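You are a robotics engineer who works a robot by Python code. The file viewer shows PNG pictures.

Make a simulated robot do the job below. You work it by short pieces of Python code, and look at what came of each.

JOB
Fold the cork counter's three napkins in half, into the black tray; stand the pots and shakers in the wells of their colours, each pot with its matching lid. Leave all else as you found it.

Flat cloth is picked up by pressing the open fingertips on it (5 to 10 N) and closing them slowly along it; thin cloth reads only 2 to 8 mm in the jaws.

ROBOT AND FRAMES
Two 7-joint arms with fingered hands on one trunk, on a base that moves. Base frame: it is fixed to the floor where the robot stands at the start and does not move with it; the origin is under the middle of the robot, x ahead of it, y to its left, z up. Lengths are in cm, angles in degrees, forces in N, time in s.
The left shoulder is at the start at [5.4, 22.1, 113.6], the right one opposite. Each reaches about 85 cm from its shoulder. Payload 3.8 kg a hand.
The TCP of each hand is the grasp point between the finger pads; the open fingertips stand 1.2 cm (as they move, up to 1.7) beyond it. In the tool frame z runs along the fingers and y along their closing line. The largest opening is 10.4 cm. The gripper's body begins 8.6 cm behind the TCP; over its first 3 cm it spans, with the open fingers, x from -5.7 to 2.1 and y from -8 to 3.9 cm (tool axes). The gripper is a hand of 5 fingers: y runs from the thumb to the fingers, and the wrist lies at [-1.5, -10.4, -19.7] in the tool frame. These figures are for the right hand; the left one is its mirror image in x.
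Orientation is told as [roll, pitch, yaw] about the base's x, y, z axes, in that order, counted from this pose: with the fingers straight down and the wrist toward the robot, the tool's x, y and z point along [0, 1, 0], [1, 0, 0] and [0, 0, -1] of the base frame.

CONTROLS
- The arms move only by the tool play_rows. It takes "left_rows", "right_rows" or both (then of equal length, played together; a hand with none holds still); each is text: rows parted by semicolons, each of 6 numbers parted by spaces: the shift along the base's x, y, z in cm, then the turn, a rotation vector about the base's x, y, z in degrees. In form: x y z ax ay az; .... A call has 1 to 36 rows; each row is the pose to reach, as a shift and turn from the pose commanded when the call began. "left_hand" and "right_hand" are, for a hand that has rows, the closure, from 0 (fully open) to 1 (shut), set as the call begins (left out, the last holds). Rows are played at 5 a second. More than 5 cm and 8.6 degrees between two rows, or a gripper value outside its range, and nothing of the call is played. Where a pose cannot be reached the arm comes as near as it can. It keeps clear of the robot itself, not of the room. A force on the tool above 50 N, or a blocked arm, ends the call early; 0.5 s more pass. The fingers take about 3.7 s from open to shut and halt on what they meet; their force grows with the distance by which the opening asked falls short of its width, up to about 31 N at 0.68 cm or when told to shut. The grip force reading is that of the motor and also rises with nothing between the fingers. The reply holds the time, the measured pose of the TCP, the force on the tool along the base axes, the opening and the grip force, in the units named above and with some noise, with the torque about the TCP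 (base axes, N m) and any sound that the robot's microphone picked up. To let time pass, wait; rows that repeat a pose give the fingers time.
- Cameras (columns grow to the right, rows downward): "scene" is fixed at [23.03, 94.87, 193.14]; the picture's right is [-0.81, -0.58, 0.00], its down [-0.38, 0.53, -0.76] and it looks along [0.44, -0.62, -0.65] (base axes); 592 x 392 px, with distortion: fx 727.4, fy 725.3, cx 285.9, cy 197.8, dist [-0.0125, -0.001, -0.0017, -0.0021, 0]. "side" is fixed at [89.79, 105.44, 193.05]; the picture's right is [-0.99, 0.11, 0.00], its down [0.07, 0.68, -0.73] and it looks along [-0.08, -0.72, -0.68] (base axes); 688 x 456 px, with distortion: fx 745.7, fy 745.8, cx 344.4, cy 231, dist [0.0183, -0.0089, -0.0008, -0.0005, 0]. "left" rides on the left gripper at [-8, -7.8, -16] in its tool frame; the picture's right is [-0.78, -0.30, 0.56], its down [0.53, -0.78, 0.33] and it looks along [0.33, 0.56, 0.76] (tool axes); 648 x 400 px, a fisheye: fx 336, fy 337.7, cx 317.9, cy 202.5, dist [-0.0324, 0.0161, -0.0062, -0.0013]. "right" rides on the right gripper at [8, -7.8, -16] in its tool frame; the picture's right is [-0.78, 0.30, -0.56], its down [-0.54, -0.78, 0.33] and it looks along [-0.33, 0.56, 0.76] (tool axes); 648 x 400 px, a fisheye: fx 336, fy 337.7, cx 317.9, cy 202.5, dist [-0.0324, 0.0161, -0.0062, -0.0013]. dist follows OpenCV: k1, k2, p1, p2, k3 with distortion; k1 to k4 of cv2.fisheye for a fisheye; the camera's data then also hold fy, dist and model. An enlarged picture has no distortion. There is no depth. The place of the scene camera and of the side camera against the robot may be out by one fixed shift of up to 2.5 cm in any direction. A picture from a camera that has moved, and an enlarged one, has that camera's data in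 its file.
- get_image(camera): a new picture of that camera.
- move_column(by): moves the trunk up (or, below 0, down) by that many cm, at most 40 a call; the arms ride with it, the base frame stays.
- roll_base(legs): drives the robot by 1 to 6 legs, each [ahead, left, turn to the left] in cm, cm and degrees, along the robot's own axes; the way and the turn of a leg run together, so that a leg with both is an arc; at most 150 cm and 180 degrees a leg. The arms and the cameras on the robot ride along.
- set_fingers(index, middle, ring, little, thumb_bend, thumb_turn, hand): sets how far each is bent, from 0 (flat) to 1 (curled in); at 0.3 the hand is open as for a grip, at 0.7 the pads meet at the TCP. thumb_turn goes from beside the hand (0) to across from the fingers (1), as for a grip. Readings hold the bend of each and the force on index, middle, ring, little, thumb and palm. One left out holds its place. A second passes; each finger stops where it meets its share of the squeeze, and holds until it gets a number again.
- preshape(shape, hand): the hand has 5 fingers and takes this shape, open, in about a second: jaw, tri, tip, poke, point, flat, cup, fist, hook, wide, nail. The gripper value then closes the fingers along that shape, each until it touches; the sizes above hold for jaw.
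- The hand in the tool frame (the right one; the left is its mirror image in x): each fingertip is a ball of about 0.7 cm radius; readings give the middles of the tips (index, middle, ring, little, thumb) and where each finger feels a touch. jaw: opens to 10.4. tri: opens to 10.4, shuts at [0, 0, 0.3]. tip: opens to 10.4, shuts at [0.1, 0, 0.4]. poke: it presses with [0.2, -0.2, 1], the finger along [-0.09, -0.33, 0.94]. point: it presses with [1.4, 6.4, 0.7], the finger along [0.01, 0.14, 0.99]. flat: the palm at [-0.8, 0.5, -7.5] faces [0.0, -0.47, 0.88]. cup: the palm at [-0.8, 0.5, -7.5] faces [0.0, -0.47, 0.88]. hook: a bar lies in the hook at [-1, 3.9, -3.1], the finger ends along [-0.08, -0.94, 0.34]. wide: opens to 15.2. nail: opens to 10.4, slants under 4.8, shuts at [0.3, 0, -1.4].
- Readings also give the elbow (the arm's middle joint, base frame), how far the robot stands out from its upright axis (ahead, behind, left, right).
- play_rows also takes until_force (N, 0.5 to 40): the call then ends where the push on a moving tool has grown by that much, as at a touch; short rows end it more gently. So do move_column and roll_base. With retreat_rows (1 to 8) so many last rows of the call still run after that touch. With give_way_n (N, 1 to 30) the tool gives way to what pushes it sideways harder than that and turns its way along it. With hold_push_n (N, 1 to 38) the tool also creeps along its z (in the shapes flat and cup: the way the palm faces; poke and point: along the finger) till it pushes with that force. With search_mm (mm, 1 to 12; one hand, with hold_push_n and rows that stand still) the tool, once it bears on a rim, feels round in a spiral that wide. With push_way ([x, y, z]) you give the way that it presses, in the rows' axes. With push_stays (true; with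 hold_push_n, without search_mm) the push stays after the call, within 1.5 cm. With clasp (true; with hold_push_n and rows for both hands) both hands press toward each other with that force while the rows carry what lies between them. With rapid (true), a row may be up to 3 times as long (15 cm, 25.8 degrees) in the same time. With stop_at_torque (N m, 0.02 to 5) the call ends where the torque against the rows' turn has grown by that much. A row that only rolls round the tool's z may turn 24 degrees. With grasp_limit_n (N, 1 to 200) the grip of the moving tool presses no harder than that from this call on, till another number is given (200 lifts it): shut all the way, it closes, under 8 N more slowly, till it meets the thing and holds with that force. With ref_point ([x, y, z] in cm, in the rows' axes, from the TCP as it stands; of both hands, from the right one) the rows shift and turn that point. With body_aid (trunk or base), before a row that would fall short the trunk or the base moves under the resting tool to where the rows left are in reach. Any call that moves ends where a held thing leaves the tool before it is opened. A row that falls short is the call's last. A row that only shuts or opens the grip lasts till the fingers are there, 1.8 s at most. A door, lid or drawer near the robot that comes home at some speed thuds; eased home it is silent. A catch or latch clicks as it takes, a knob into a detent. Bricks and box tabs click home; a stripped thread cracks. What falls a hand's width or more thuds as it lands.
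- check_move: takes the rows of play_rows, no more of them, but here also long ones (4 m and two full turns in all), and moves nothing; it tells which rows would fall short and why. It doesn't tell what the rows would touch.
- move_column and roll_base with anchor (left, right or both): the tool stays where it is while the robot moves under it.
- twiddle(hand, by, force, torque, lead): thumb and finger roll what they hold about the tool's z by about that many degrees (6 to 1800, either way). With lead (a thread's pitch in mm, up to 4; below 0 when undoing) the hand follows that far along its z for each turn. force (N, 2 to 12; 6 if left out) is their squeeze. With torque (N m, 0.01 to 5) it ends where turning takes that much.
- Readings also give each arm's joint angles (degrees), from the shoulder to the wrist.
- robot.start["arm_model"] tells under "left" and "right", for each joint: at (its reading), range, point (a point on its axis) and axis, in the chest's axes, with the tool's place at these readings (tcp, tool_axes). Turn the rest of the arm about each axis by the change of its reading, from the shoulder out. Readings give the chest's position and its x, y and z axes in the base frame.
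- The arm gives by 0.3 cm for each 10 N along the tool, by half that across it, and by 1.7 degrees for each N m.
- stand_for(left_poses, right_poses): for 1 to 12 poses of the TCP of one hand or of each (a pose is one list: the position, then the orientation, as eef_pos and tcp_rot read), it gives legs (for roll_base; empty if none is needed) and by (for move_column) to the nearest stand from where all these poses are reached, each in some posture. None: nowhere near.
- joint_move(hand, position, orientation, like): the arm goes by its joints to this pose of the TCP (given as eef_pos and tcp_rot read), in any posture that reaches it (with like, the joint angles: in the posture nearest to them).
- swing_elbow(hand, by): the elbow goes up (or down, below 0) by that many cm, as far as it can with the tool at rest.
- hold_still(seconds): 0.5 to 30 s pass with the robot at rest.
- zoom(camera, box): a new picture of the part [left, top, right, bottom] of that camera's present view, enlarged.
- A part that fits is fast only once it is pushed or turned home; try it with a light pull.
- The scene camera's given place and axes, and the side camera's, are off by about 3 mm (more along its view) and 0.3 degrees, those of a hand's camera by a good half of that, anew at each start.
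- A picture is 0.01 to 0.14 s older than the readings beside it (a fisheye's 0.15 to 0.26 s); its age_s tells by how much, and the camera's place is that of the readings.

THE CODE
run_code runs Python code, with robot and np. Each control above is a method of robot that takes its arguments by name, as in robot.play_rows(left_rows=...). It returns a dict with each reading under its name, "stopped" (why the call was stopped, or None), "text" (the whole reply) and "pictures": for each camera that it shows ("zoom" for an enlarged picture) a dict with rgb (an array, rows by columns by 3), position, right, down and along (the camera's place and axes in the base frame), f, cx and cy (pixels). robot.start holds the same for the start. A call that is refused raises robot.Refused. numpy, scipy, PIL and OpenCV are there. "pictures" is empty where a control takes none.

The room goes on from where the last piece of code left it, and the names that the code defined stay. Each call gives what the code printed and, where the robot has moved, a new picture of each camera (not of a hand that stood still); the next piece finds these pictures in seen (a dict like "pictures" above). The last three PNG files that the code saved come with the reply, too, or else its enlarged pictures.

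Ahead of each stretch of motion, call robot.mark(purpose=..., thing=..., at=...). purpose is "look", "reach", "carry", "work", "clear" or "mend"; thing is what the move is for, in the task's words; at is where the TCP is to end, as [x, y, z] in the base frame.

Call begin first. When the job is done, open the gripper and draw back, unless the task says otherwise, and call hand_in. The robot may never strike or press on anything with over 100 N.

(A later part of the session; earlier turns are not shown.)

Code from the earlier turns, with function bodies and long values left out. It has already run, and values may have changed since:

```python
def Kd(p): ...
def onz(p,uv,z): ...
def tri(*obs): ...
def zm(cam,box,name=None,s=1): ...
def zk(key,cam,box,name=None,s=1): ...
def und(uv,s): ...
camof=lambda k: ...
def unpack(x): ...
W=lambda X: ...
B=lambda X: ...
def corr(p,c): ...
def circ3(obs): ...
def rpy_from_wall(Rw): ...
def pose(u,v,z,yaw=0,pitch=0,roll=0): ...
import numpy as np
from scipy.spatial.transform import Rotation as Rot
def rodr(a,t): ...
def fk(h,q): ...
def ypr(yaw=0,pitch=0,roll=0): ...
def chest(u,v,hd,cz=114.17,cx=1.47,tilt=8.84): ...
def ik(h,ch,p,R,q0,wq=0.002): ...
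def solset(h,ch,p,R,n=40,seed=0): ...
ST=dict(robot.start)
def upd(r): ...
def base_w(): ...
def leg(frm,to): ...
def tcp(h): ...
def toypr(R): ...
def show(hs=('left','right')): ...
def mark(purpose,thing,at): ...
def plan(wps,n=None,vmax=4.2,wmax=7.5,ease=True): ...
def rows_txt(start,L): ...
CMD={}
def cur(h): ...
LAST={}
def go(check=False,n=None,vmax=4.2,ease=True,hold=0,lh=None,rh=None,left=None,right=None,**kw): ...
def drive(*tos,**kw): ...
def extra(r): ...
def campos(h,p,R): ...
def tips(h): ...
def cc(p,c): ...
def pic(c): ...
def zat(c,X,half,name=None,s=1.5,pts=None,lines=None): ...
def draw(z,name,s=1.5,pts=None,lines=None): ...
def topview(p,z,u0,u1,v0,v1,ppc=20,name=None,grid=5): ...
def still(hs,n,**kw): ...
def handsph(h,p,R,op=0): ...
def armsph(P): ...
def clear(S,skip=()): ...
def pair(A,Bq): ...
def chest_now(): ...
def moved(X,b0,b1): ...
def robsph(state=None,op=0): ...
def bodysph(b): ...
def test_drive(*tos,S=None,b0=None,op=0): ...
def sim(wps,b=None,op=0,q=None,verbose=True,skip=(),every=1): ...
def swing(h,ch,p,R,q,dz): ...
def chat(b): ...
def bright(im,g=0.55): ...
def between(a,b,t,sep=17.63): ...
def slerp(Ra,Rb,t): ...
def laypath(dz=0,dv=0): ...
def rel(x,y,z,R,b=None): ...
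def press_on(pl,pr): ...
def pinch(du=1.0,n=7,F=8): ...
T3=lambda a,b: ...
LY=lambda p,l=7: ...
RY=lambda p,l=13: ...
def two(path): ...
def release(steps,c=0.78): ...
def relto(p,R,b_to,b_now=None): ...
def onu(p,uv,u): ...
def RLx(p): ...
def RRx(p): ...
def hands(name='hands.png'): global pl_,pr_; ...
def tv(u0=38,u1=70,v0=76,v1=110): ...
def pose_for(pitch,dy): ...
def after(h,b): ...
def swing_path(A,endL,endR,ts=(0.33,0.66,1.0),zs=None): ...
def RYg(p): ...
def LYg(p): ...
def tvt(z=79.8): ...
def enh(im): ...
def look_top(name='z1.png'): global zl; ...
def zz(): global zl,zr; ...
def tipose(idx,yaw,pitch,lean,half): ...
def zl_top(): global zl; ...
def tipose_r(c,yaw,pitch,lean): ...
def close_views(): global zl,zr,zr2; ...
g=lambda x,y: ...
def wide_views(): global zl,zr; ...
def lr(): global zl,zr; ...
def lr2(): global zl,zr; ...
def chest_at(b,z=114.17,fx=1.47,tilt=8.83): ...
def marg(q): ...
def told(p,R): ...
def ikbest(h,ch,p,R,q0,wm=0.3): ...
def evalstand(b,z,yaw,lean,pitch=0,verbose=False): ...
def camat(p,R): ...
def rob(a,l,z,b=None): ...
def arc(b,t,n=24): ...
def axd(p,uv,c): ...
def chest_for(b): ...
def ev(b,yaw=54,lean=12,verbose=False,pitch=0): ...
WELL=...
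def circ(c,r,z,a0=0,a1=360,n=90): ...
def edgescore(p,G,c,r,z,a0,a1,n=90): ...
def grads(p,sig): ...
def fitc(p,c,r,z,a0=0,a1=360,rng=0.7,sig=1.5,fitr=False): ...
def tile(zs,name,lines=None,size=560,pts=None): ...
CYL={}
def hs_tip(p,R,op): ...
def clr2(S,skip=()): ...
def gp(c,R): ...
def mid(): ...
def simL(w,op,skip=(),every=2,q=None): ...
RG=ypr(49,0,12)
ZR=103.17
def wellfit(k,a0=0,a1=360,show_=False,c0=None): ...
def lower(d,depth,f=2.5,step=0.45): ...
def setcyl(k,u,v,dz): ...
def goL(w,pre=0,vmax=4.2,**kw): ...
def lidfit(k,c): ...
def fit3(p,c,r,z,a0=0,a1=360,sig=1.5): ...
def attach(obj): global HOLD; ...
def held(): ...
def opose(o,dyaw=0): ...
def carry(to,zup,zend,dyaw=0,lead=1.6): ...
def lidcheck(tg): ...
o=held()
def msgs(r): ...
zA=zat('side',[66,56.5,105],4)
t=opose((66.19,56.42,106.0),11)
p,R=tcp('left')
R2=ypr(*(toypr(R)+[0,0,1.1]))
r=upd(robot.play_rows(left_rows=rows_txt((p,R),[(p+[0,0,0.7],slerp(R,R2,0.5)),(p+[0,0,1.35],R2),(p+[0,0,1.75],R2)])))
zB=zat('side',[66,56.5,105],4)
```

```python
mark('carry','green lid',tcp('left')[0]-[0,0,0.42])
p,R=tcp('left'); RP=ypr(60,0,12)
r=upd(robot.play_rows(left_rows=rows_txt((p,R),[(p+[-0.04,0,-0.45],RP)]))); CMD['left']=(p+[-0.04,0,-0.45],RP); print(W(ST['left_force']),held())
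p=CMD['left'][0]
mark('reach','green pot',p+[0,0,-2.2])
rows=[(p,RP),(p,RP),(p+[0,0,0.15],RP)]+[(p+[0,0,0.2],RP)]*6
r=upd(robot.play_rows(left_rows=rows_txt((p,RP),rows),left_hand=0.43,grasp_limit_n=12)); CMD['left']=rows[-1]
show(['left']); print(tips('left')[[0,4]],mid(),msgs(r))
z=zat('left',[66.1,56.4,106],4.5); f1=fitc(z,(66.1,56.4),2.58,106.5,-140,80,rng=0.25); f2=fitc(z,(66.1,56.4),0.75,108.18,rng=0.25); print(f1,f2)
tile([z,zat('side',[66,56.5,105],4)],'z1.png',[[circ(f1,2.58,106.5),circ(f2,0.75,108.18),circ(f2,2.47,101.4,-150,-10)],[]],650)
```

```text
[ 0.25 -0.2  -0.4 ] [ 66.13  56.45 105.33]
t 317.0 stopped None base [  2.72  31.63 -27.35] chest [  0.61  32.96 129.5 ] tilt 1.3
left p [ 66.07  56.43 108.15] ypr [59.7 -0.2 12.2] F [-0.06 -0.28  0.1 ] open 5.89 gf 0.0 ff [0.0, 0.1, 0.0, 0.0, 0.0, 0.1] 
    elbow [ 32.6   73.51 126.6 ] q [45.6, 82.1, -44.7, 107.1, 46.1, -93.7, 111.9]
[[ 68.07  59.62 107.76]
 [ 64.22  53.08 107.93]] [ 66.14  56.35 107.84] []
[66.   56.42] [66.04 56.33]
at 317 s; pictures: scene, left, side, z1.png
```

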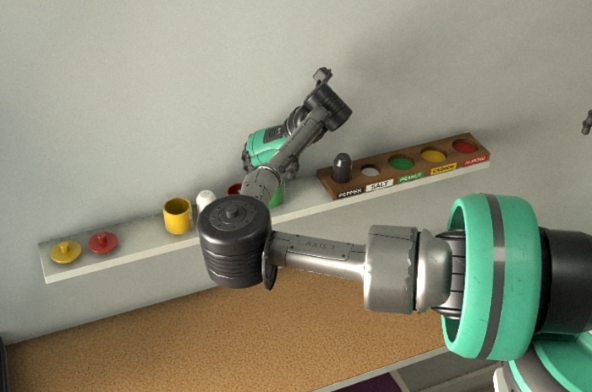

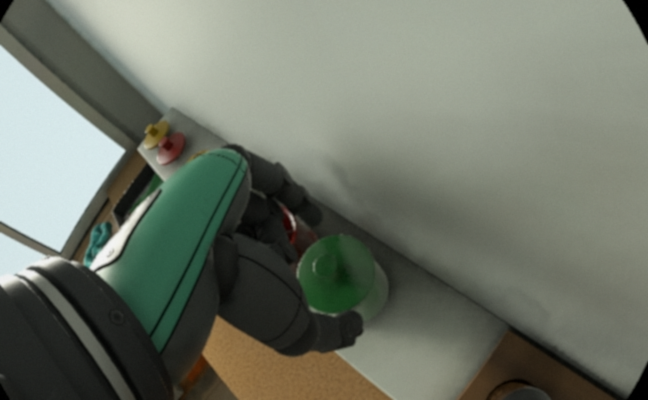

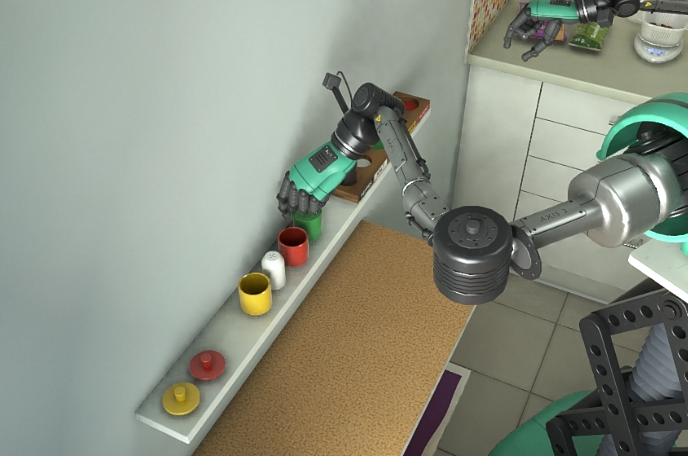

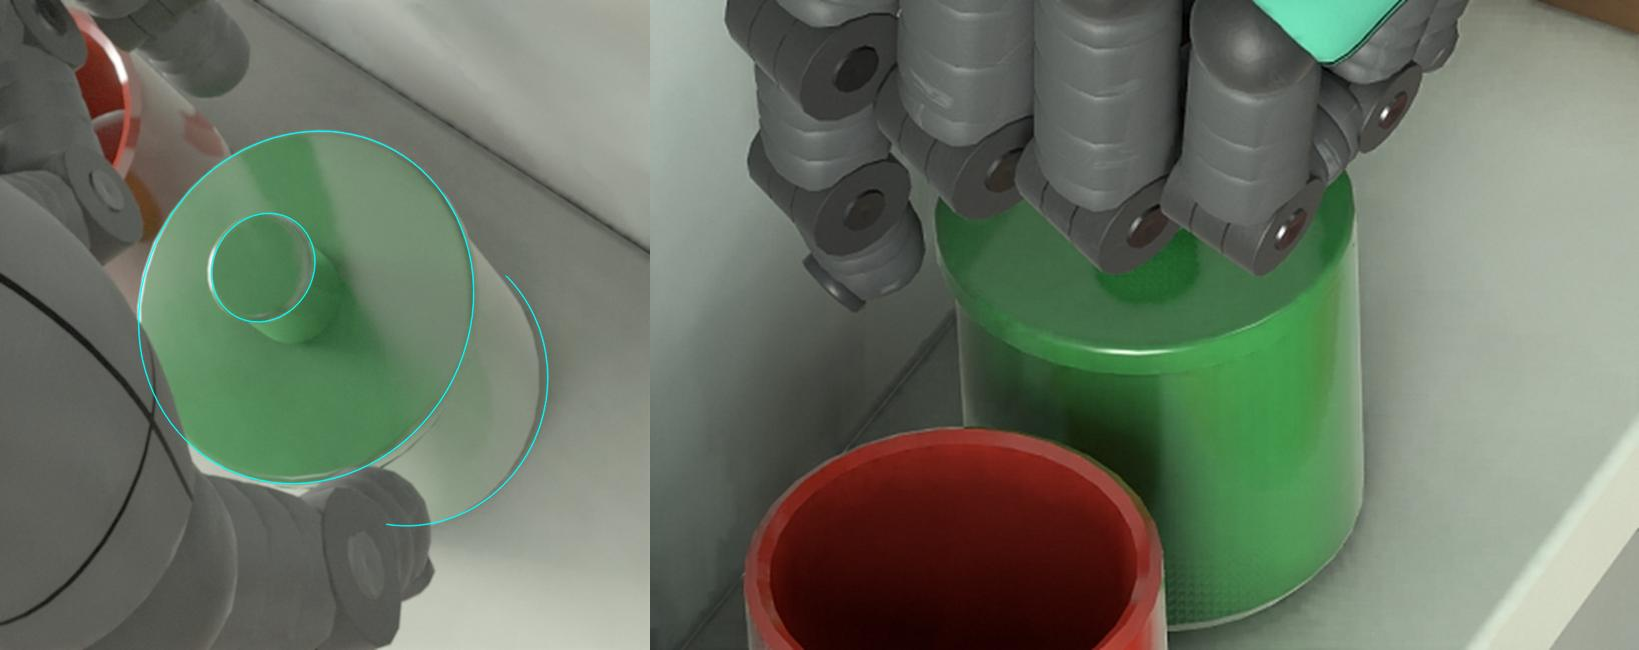

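```python
r=lower((-0.13,-0.04),2.45,f=3,step=0.6); print(r['stopped'],mid())
assert not r['stopped']
r=still(['left'],2,left_hand=1,grasp_limit_n=14); show(['left']); print(tips('left')[[0,4]],mid(),r.get('left_touch'))
def potcheck(c,zb,name='z1.png',well=None):
    z=zat('left',[c[0],c[1],zb+3.5],4.8); f1=fitc(z,c,2.58,zb+5.1,-120,90,rng=0.3); f2=fitc(z,c,0.75,zb+6.78,rng=0.3); print('disc',f1,'knob',f2)
    L=[circ(f1,2.58,zb+5.1),circ(f2,0.75,zb+6.78),circ(c,2.47,zb,-170,0)]
    if well is not None: L.append(circ(well,2.68,ZR,-170,0))
    tile([z],name,[L],850); return f1
f=potcheck((66.02,56.4),101.4)
tile([zat('side',[66,56.5,105],4)],'z2.png',None,550)
```

```text
None [ 65.97  56.32 105.43]
t 320.2 stopped None base [  2.72  31.63 -27.35] chest [  0.61  32.95 129.5 ] tilt 1.3
left p [ 65.89  56.39 105.75] ypr [59.7 -0.2 12.2] F [-0.2  -0.25  0.2 ] open 4.21 gf 14.2 ff [12.8, 0.0, 0.0, 0.0, 13.0, 0.0] 
    elbow [ 32.47  73.57 126.21] q [43.3, 82.0, -46.0, 107.0, 44.8, -91.1, 114.2]
[[ 67.33  58.82 105.32]
 [ 64.39  53.73 105.41]] [ 65.86  56.28 105.37] [[0.01, 2.3, 0.37], None, None, None, [0.04, -2.52, 0.36]]
disc [65.98 56.41] knob [66.02 56.31]
at 320 s; pictures: scene, left, side, z1.png, z2.png
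```

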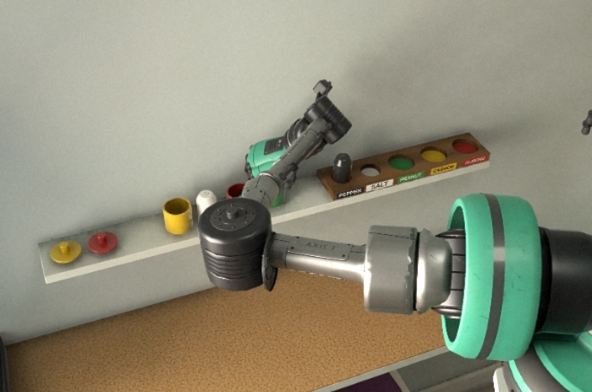

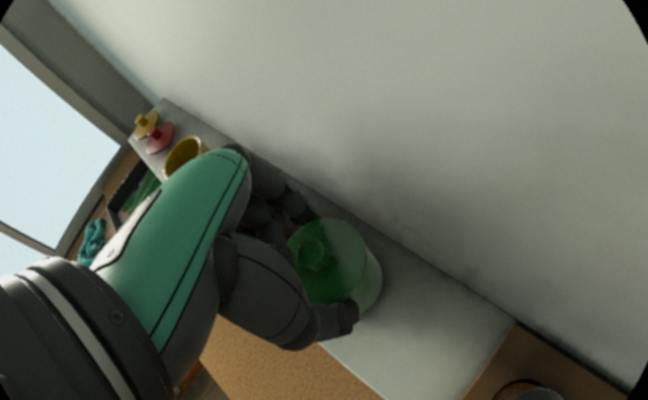

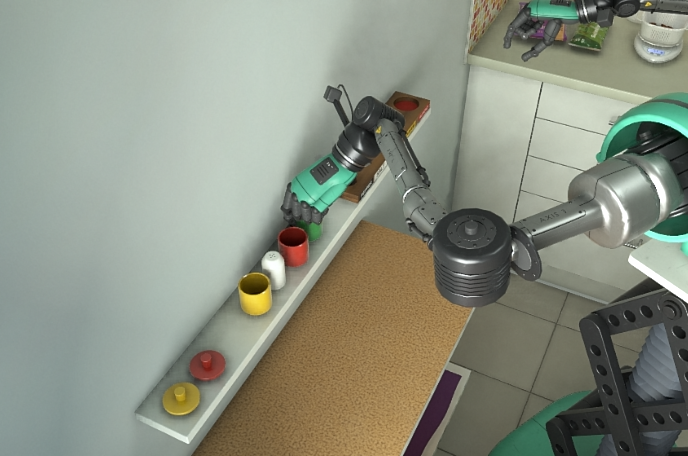

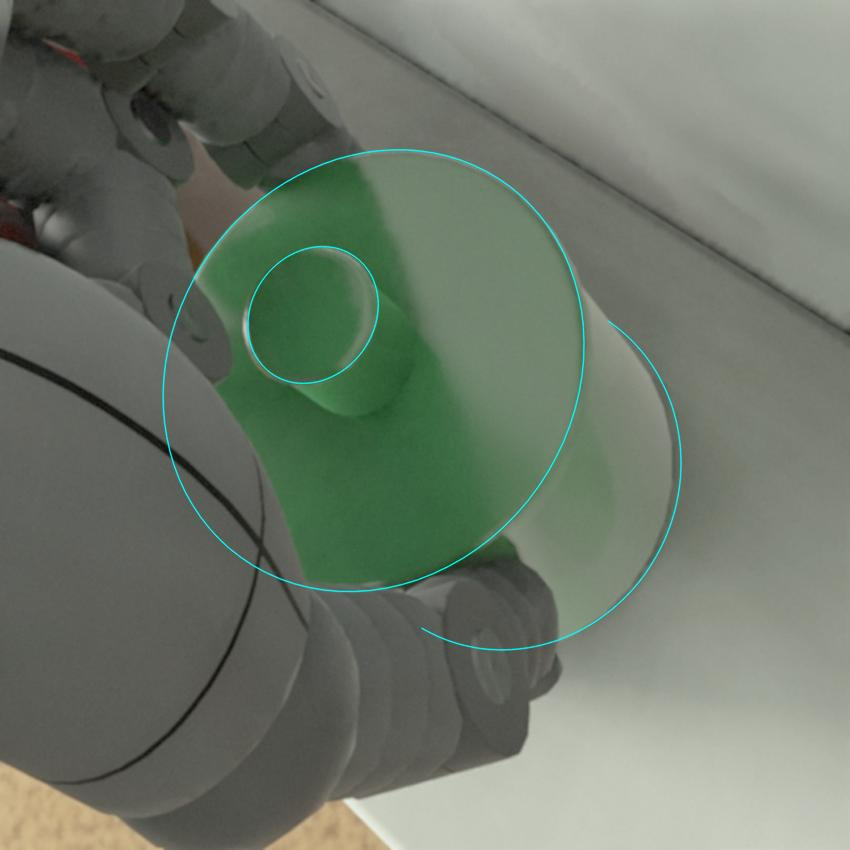

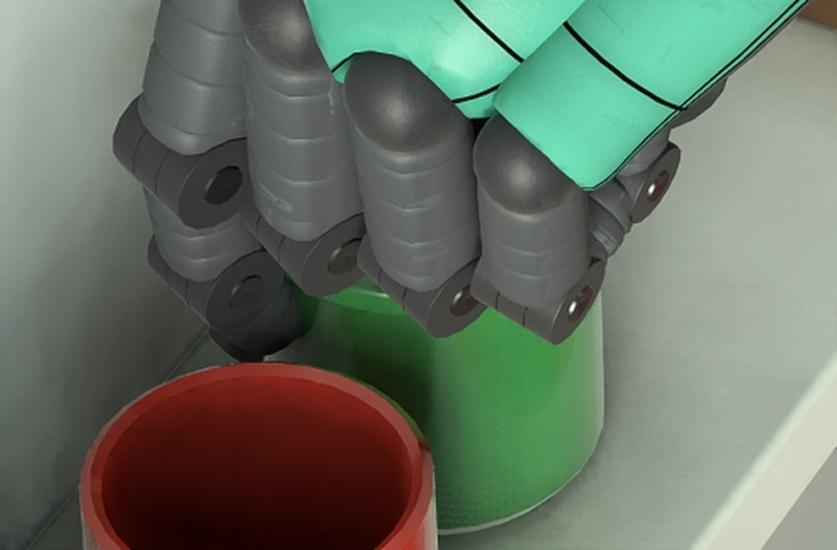

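```python
attach((66.0,56.42,101.4))
CYL['green'][4]=108.2
for k in('greenlid','greenknob'): CYL.pop(k,None)
tg=(65.45,28.78)
def carry2(to,pts,zend,dyaw=0):
    frm=held(); n=len(pts)+1
    P=[(frm[0],frm[1],frm[2]+1.5)]+pts+[(to[0],to[1],zend+2.0),(to[0],to[1],zend)]
    return [opose(p,dyaw*min(1,max(0,(i)/(n-1)))) for i,p in enumerate(P)]
for dy in(0,-10):
    Lw=carry2(tg,[(65.7,53,107.0),(65.4,47,109.6),(65.3,37,109.6),(65.4,31,108.0)],ZR+0.6,dy)
    simL(Lw,4.3,skip=('green',)); go(left=Lw,check=True,vmax=3.2)
print(np.array([p+R@HOLD[0] for p,R in LAST['left']]).round(1))
```

```text
e 0.01 margin 1 [  80.   38.  -78.   85.   45. -110.  129.] [ 43.  53. 125.] [('wall', (1.2, 2, (65.9, 56.4, 106.4))), ('red', (1.26, 0, (65.9, 56.4, 106.4))), ('pepper', (4.62, 0, (65.2, 40.1, 114.0))), ('salt', (5.38, 18, (65.9, 56.4, 106.4)))]
13 rows; every row is in reach
left fingertips at the last pose, as now bent (base frame): [[73.0, -9.9, 107.6], [69.4, -9.5, 113.2], [68.2, -8.1, 113.6], [67.7, -7.0, 113.9], [67.9, -12.5, 107.8]]
e 0.01 margin 1 [  69.   39.  -64.   91.   34. -110.  116.] [ 42.  55. 121.] [('wall', (1.1, 2, (65.9, 56.4, 107.5))), ('red', (1.25, 0, (65.9, 56.4, 106.4))), ('pepper', (4.62, 0, (65.2, 40.2, 114.0))), ('salt', (5.38, 18, (65.9, 56.4, 106.4)))]
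13 rows; every row is in reach
left fingertips at the last pose, as now bent (base frame): [[73.2, -10.3, 107.6], [69.7, -9.3, 113.2], [68.8, -7.7, 113.6], [68.5, -6.5, 113.9], [67.7, -12.0, 107.8]]
[[ 66.   56.4 102.8]
 [ 65.9  55.5 104.9]
 [ 65.7  53.  107. ]
 [ 65.5  50.4 108.6]
 [ 65.4  47.5 109.6]
 [ 65.4  44.6 109.6]
 [ 65.3  41.5 109.6]
 [ 65.3  38.5 109.6]
 [ 65.3  35.4 109.5]
 [ 65.4  32.4 108.6]
 [ 65.4  29.7 107.2]
 [ 65.4  28.8 105.2]
 [ 65.4  28.8 103.8]]
at 320 s; pictures: scene, side
```

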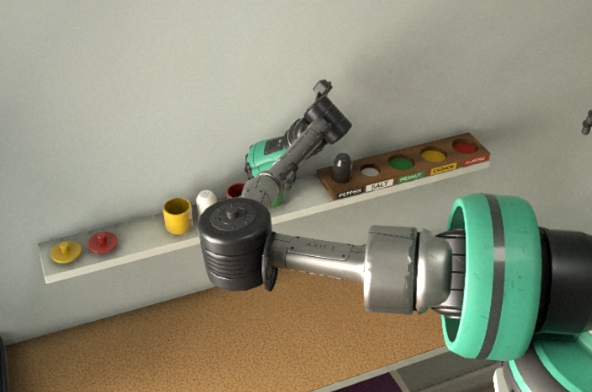

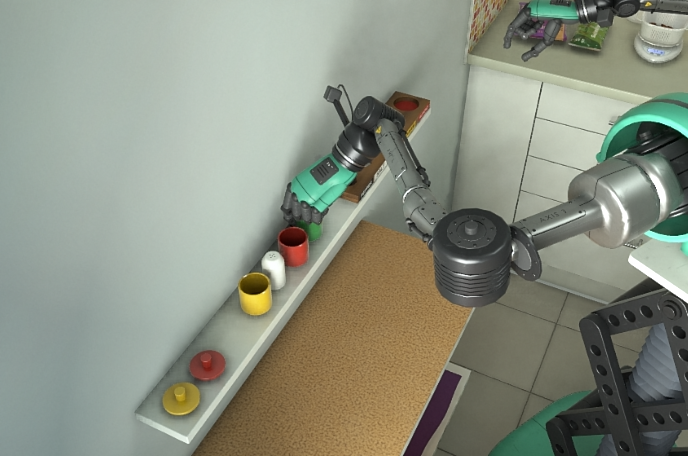

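```python
Lw=carry2(tg,[(65.7,53.5,107.0),(65.3,47.5,109.9),(65.2,37,109.9),(65.35,31,108.0)],ZR+0.6,-8)
mark('carry','green pot',opose((*tg,102.1),-8)[0])
r=goL(Lw,vmax=3.2); show(['left']); o=held(); print(o,msgs(r))
f=potcheck(o[:2],o[2],well=tg)
def views(o,half=4.2): tile([zat(c_,o+[0,0,1.8],half) for c_ in('right','side','scene')],'z2.png',None,450)
views(o)
```

```text
t 323.2 stopped None base [  2.72  31.64 -27.35] chest [  0.65  32.97 129.54] tilt 1.3
left p [ 65.34  28.79 108.07] ypr [51.6 -0.3 12.5] F [ 0.  0. -1.] open 4.18 gf 13.9 ff [12.8, 0.0, 0.0, 0.0, 12.8, 0.0] 
    elbow [ 42.25  54.28 121.3 ] q [68.9, 38.4, -63.4, 89.9, 33.1, -110.6, 117.5]
[ 65.47  28.78 103.72] []
disc [65.48 28.76] knob [65.49 28.7 ]
at 323 s; pictures: scene, left, side, z1.png, z2.png
```

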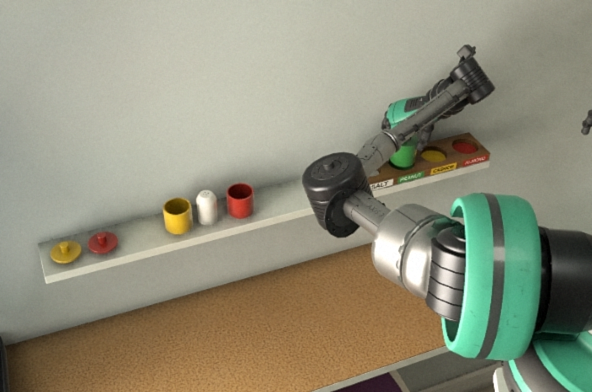

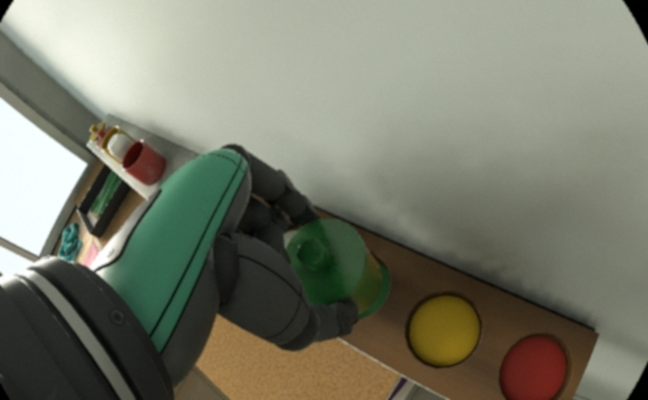

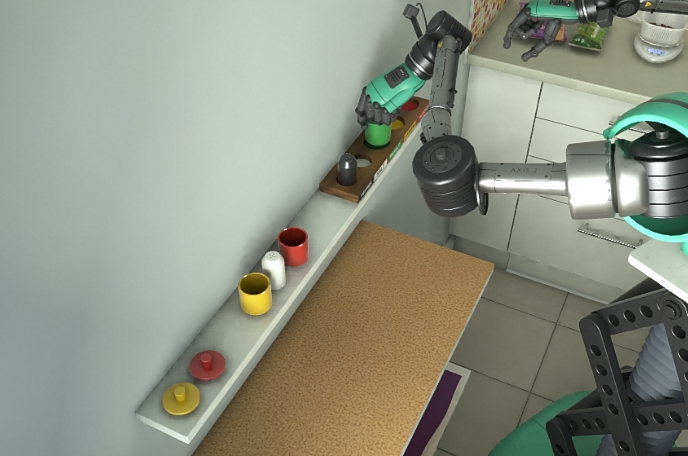

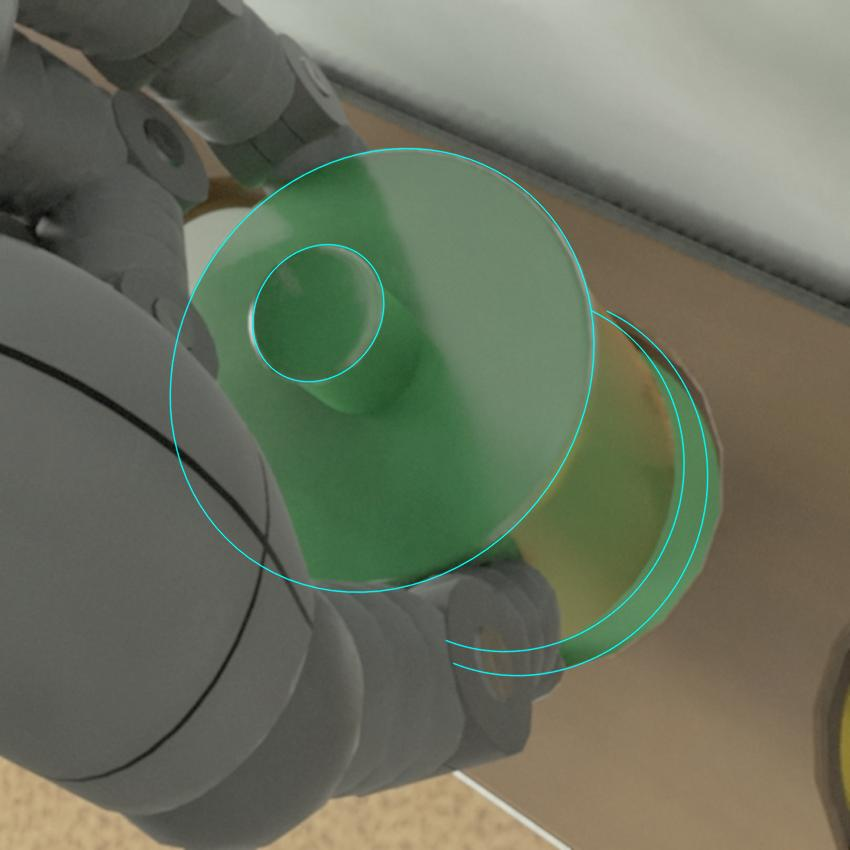

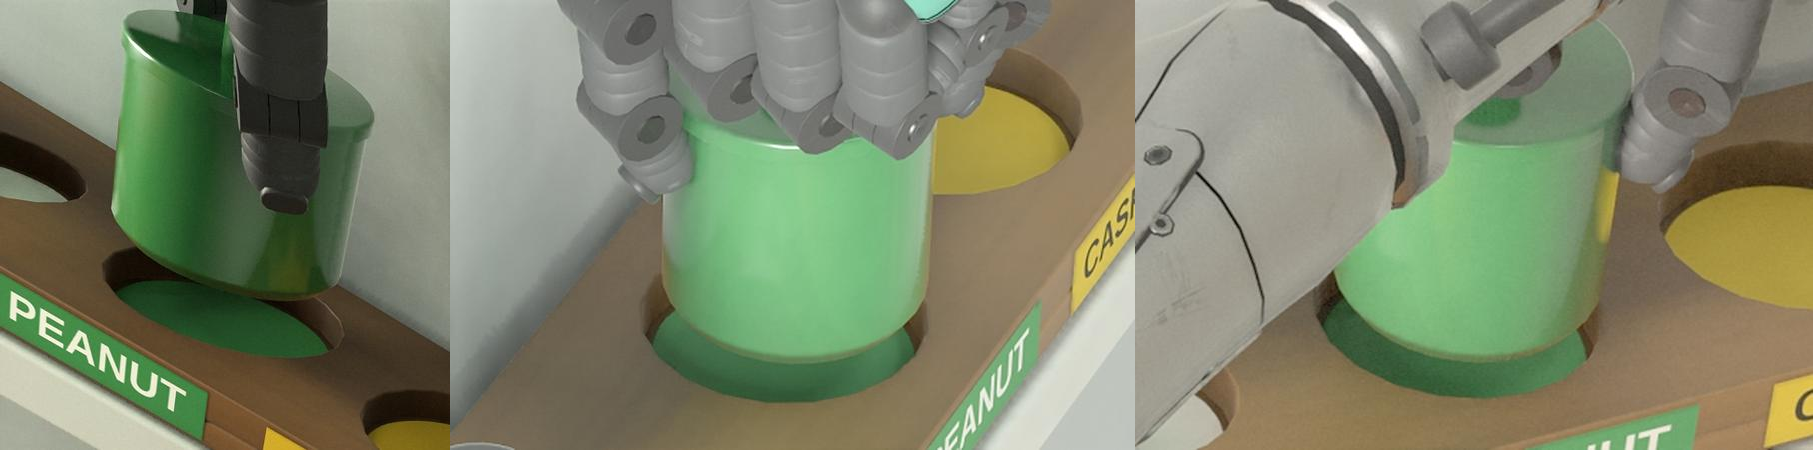

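```python
r=lower((0.15,0.13),2.8,f=2.5); show(['left']); o=held(); print(o,msgs(r)); views(o)
```

```text
t 324.9 stopped stopped in row 6 (left hand): the force on the tool changed by as much as was asked; the commanded pose now lies on the row's line, as far along as the tool got base [  2.73  31.64 -27.35] chest [  0.63  32.94 129.54] tilt 1.3
left p [ 65.49  28.89 106.46] ypr [51.5 -0.3 12.5] F [-0.17 -0.47  0.  ] open 4.15 gf 14.2 ff [13.6, 0.1, 0.0, 0.0, 13.7, 0.0] 
    elbow [ 41.99  54.48 120.7 ] q [67.2, 38.5, -63.6, 89.6, 32.2, -108.9, 118.0]
[ 65.62  28.89 102.11] ["stopped in row 6 (left hand): the force on the tool changed by as much as was asked; the commanded pose now lies on the row's line, as far along as the tool got"]
at 325 s; pictures: scene, left, side, z2.png
```

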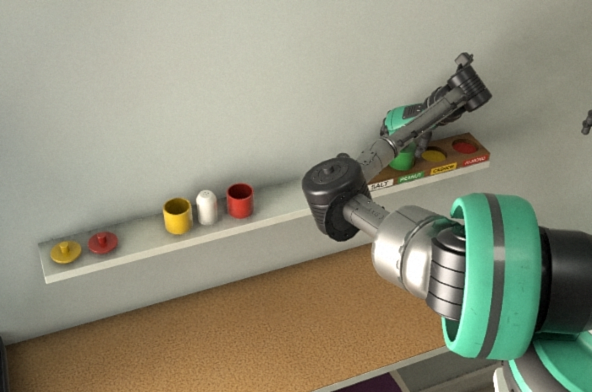

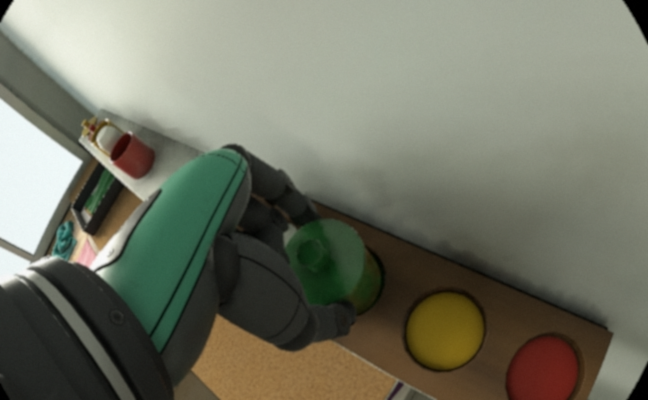

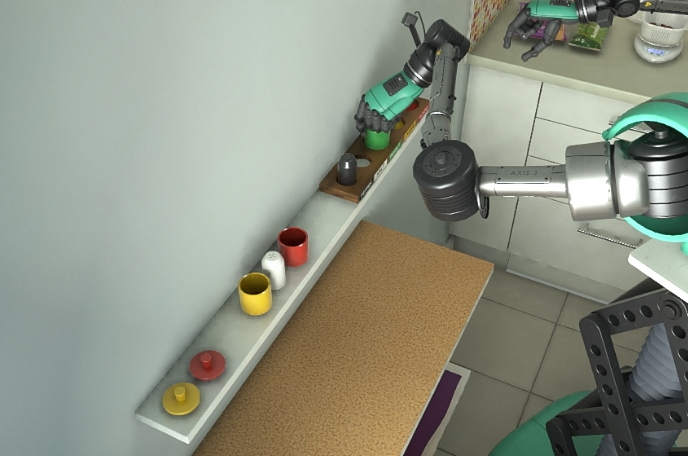

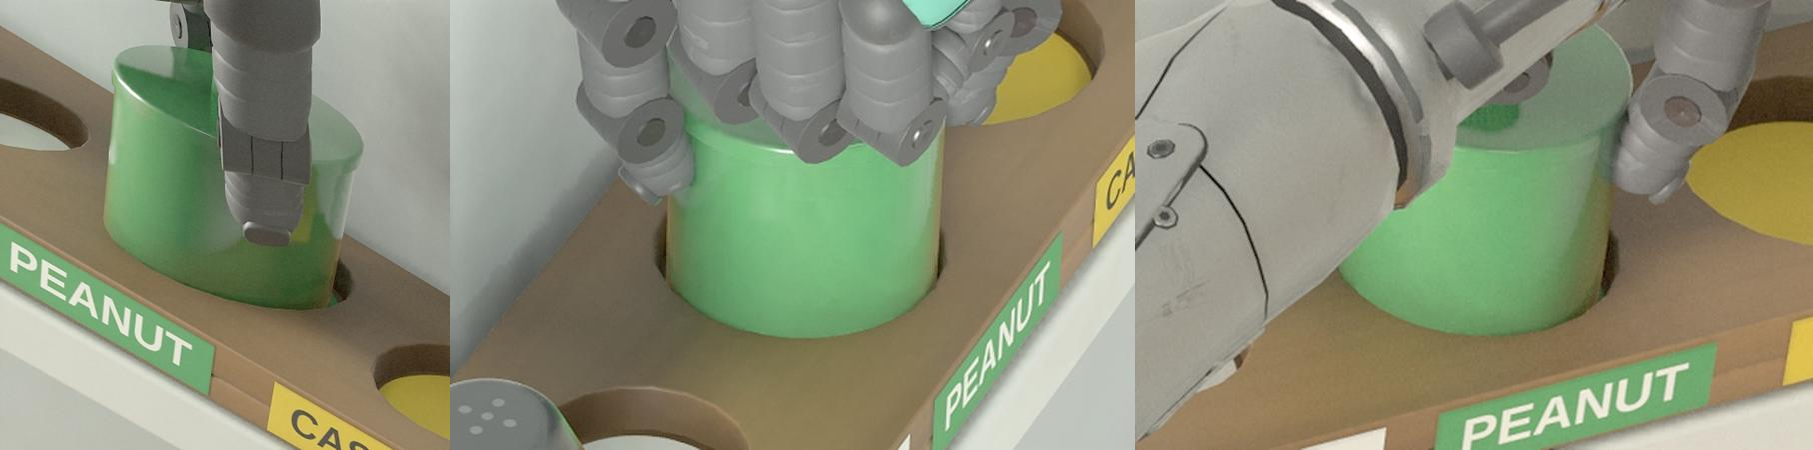

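```python
zr=zat('right',[65.5,28.9,105],4); zs=zat('side',[65.5,28.9,105],4); zc=zat('scene',[65.5,28.9,105],4)
w=(65.48,28.93)
LL=[circ(w,2.68,103.52),circ(w,2.58,107.52),circ(w,2.47,102.42)]
w2=(65.46,29.13); LR=[circ(w2,2.68,103.52),circ(w2,2.58,107.52),circ(w2,2.47,102.42)]
tile([zr],'z1.png',[LR],900); tile([zs,zc],'z2.png',[LL,LL],600)
print(ST['left_moment'],r.get('left_touch'))
```

```text
[0.06, 0.0, 0.04] [[-0.02, 2.3, 0.43], None, None, None, [0.23, -2.52, 0.32]]
at 325 s; pictures: z1.png, z2.png
```

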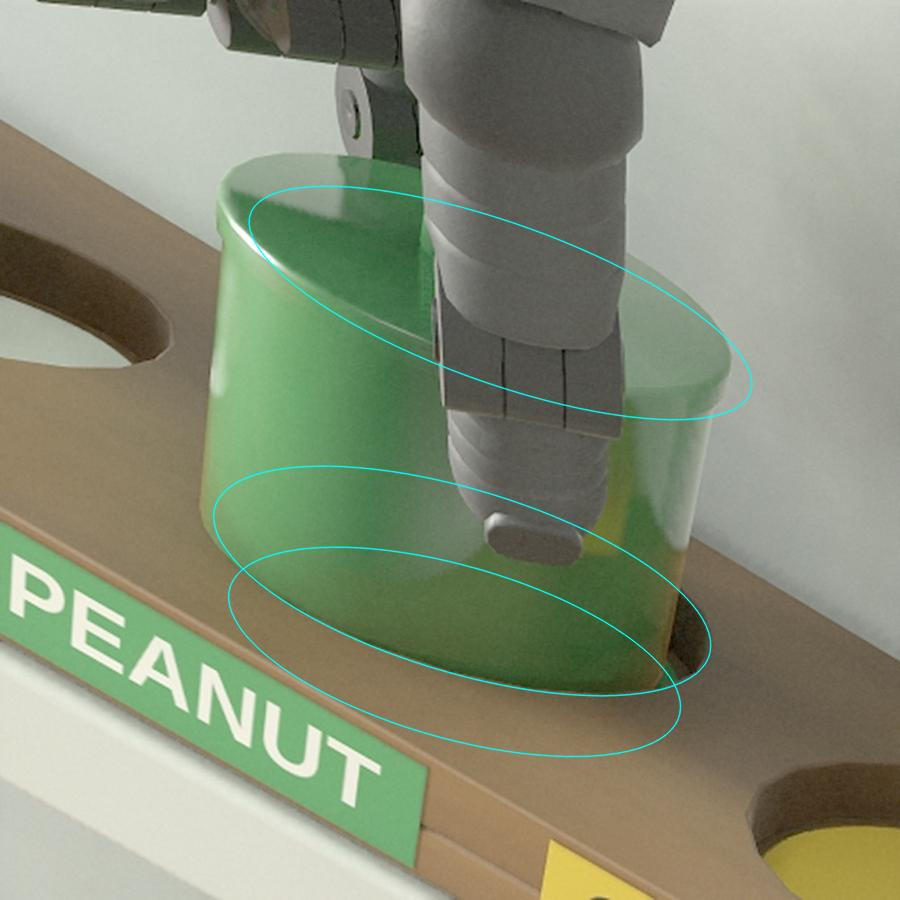

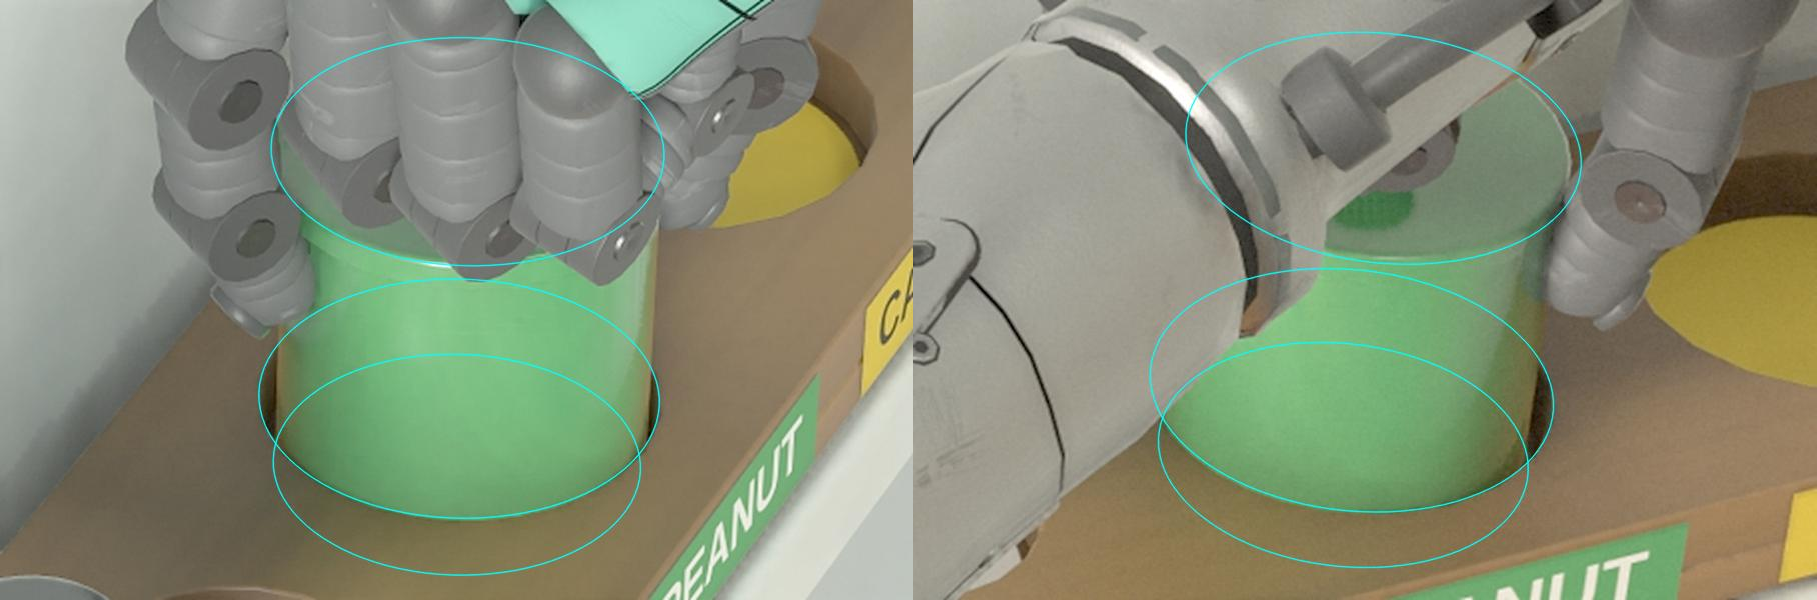

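```python
r=lower((0.10,-0.24),0.9,f=3,step=0.2); show(['left']); o=held(); print(o,msgs(r))
def seat(k,dr=(0,0),pot=True):
    w=WELL[k]; X=[w[0],w[1],105]; zr=zat('right',X,4); zs=zat('side',X,4); zc=zat('scene',X,4)
    def Ls(w_): return [circ(w_,w[2],103.52),circ(w_,2.58,107.52) if pot else circ(w_,1.1,108.6)]
    tile([zr,zs,zc],'z2.png',[Ls(np.array(w[:2])+dr),Ls(w),Ls(w)],450)
seat('green',(-0.02,0.2))
```

```text
t 325.9 stopped stopped in row 2 (left hand): the force on the tool changed by as much as was asked; the commanded pose now lies on the row's line, as far along as the tool got base [  2.73  31.64 -27.45] chest [  0.63  32.95 129.54] tilt 1.3
left p [ 65.57  28.75 106.44] ypr [51.5 -0.3 12.5] F [-0.13  0.39  0.3 ] open 4.18 gf 13.4 ff [13.5, 0.1, 0.0, 0.0, 13.3, 0.0] 
    elbow [ 42.1   54.31 120.61] q [67.3, 38.1, -63.5, 89.1, 32.0, -108.9, 117.9]
[ 65.7   28.75 102.09] ["stopped in row 2 (left hand): the force on the tool changed by as much as was asked; the commanded pose now lies on the row's line, as far along as the tool got"]
at 326 s; pictures: scene, side, z2.png
```

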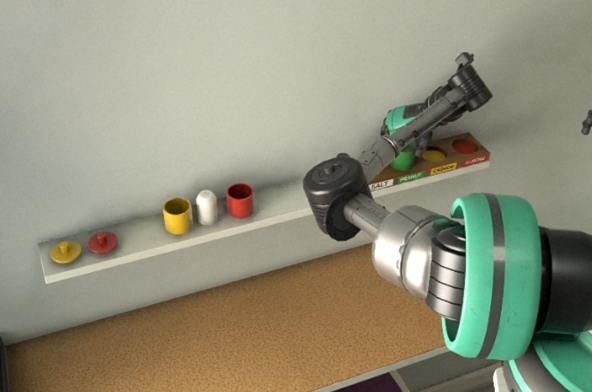

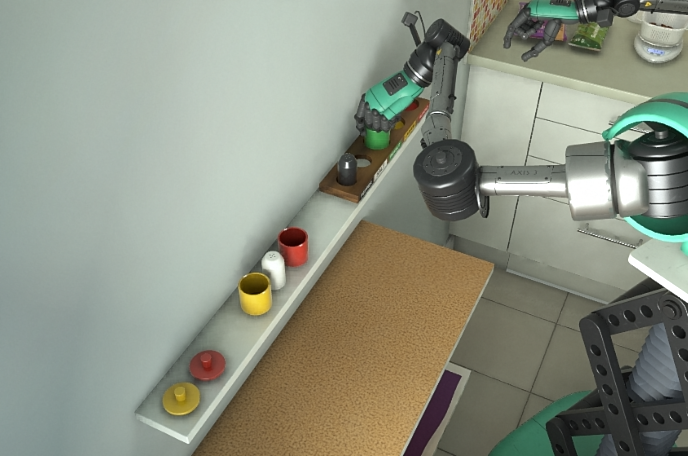

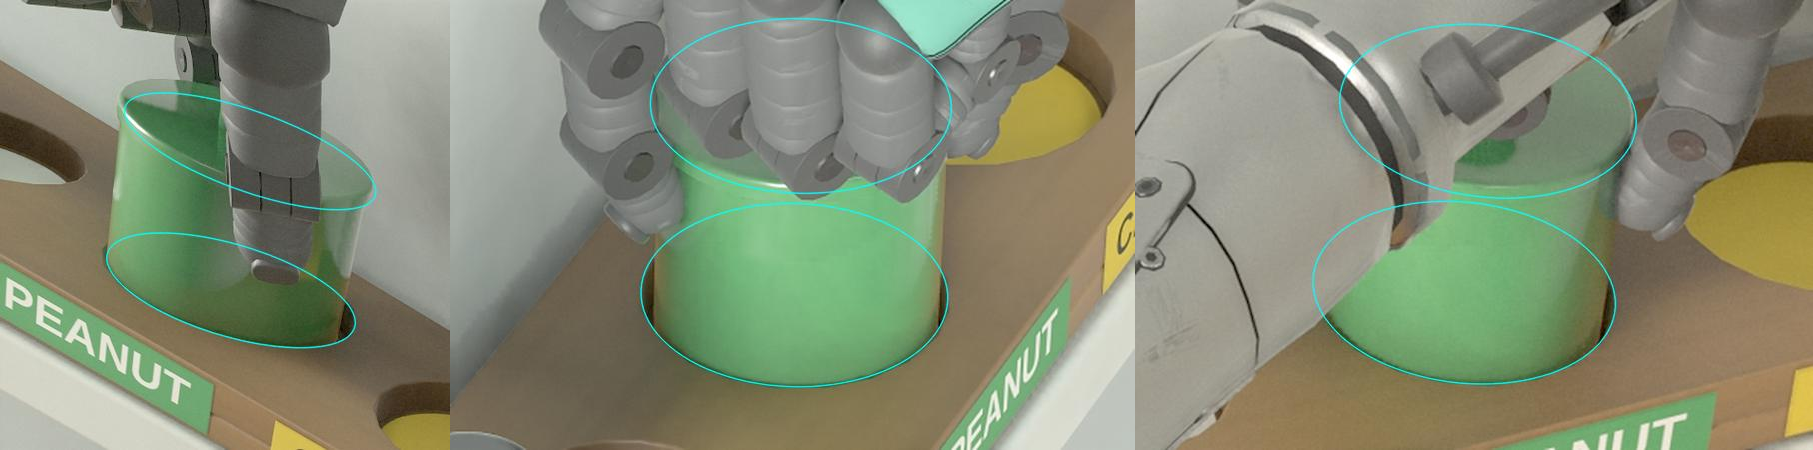

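```python
zr=zat('right',[65.45,21.6,103],3.6); zl=zat('left',[65.45,21.5,103],3.6)
f=fitc(zr,(65.41,21.62),2.69,103.52,rng=0.3); fl=fitc(zl,(65.45,21.4),2.69,103.0,rng=0.5); print(f,fl)
tile([zr],'z1.png',[[circ(f,2.69,103.52)]+[circ(f,2.69,103.52-d,-30,110) for d in(0.6,0.8,1.0,1.2)]],1000)
zs=zat('side',[65.48,42,106],4); zq=zat('right',[65.48,42,106],4)
tile([zs,zq],'z2.png',[[circ((65.48,42.06),1.1,108.6),circ((65.48,42.06),1.99,103.52)],[circ((65.5,42.35),1.1,108.6),circ((65.5,42.35),1.99,103.52)]],600)
```

```text
[65.39 21.7 ] [65.55 21.35]
at 326 s; pictures: z1.png, z2.png
```

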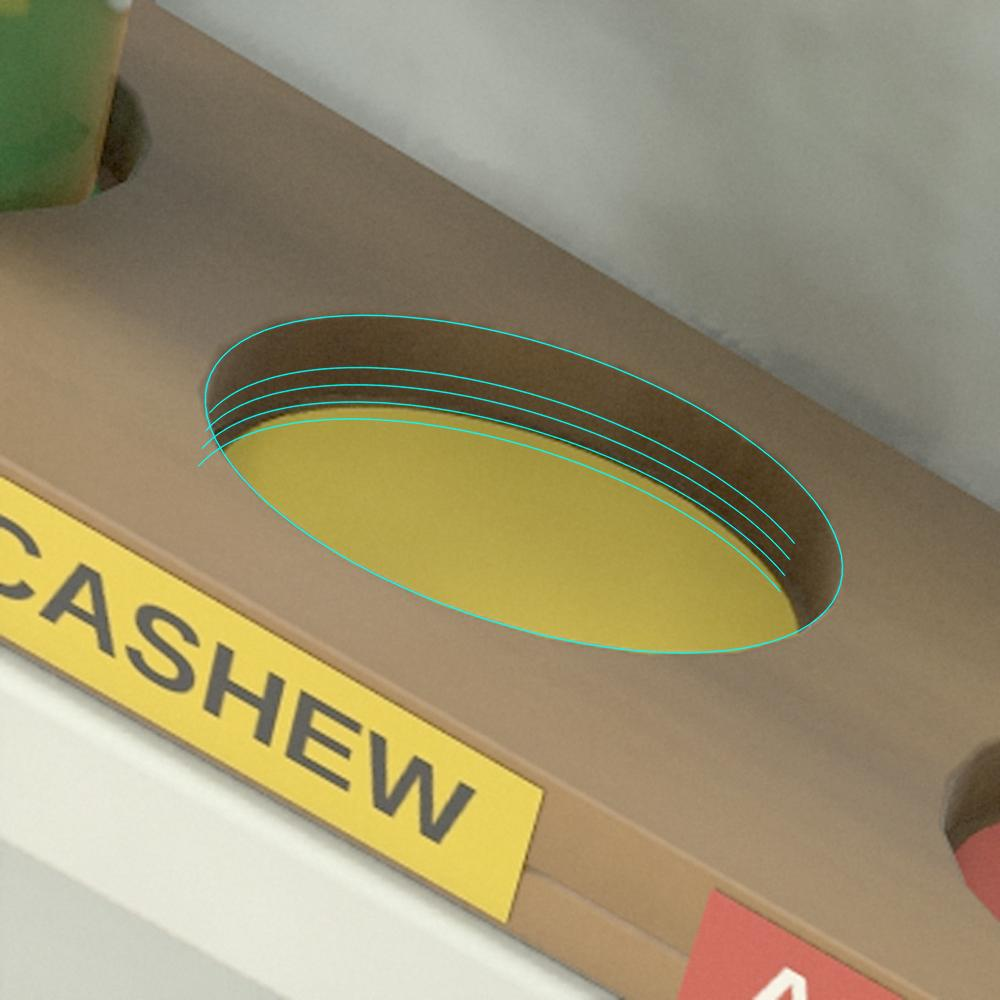

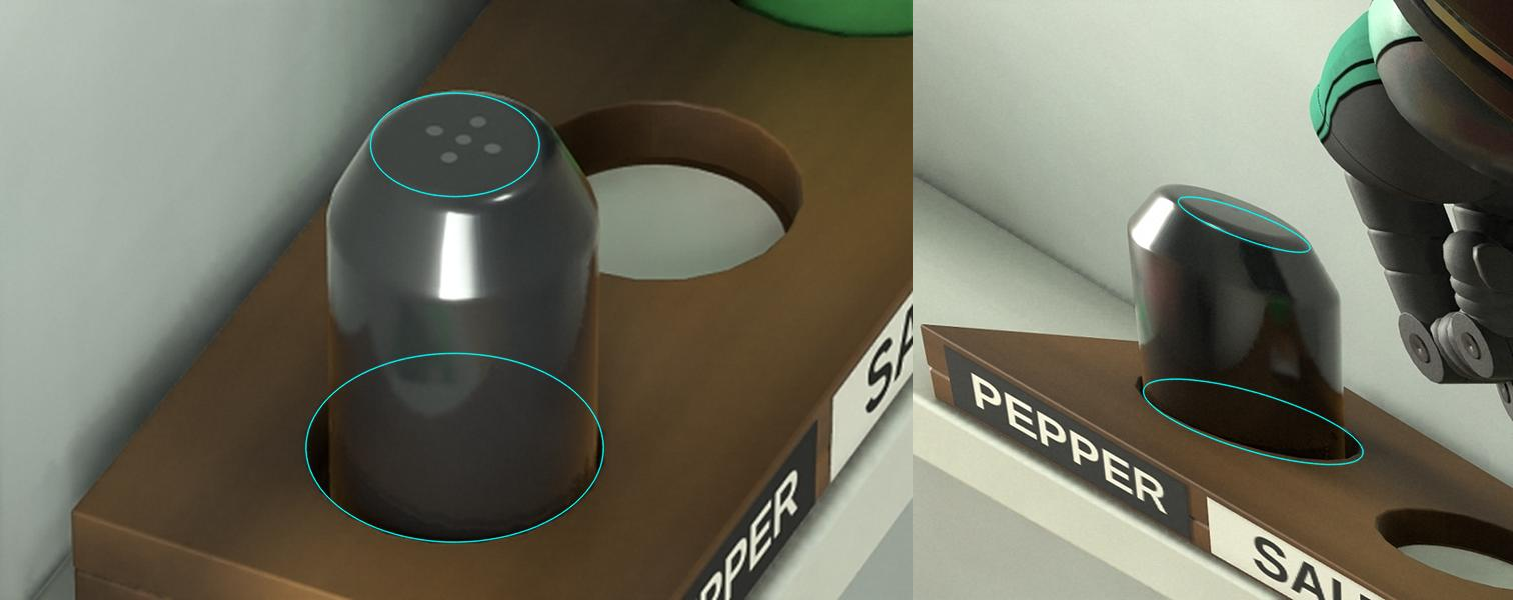

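```python
CYL['green']=[65.5,28.8,2.58,102.2,107.4]; CYL['gk']=[65.5,28.8,0.75,102.2,109.05]; CYL['pepper'][4]=108.4
m=mid(); R=tcp('left')[1]; c=np.array([65.03,94.65,0])
Lw=[gp((m[0],m[1],110.0),R),gp((65,33,112),R),gp((64.5,84,111.3),RG),gp(c+[0,-0.8,108.5],RG),gp(c+[0,0,105.9],RG)]
simL(Lw,5.9); go(left=Lw,check=True)
mark('clear','green pot',Lw[0][0])
r=still(['left'],1,left_hand=0.44); print(ST['left_opening'])
mark('reach','yellow lid',gp(c+[0,0,103.85],RG)[0])
r=goL(Lw); show(['left']); print(msgs(r))
print(lidfit('yellow',c[:2]),mid())
seat('green',(-0.02,0.2))
```

```text
e 0.01 margin 1 [ 59. 105. -80.  62.  92. -39.  45.] [ 24.  78. 132.] [('green', (0.4, 0, (65.6, 28.7, 107.2))), ('gk', (0.7, 9, (65.6, 28.7, 107.2))), ('wall', (0.7, 2, (65.6, 28.7, 107.2))), ('yellowknob', (2.53, 4, (65.0, 94.7, 106.3)))]
20 rows; every row is in reach
left fingertips at the last pose, as now bent (base frame): [[108.5, 45.1, 105.8], [105.2, 46.3, 111.8], [104.5, 48.0, 112.0], [103.9, 49.1, 112.3], [103.0, 43.7, 105.9]]
6.0
t 332.0 stopped None base [  2.72  31.63 -27.35] chest [  0.58  32.98 129.65] tilt 1.3
left p [ 65.    94.72 106.26] ypr [49.2  0.1 12.1] F [-0.07 -0.64  0.1 ] open 6.03 gf 0.1 ff [0.0, 0.1, 0.0, 0.0, 0.1, 0.0] 
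    elbow [ 24.29  78.15 132.7 ] q [57.7, 105.2, -79.1, 61.9, 91.8, -38.8, 45.2]
[]
(array([65.15, 95.24]), array([65.13, 95.12])) [ 65.    94.69 105.96]
at 332 s; pictures: scene, left, side, z1.png, z2.png
```

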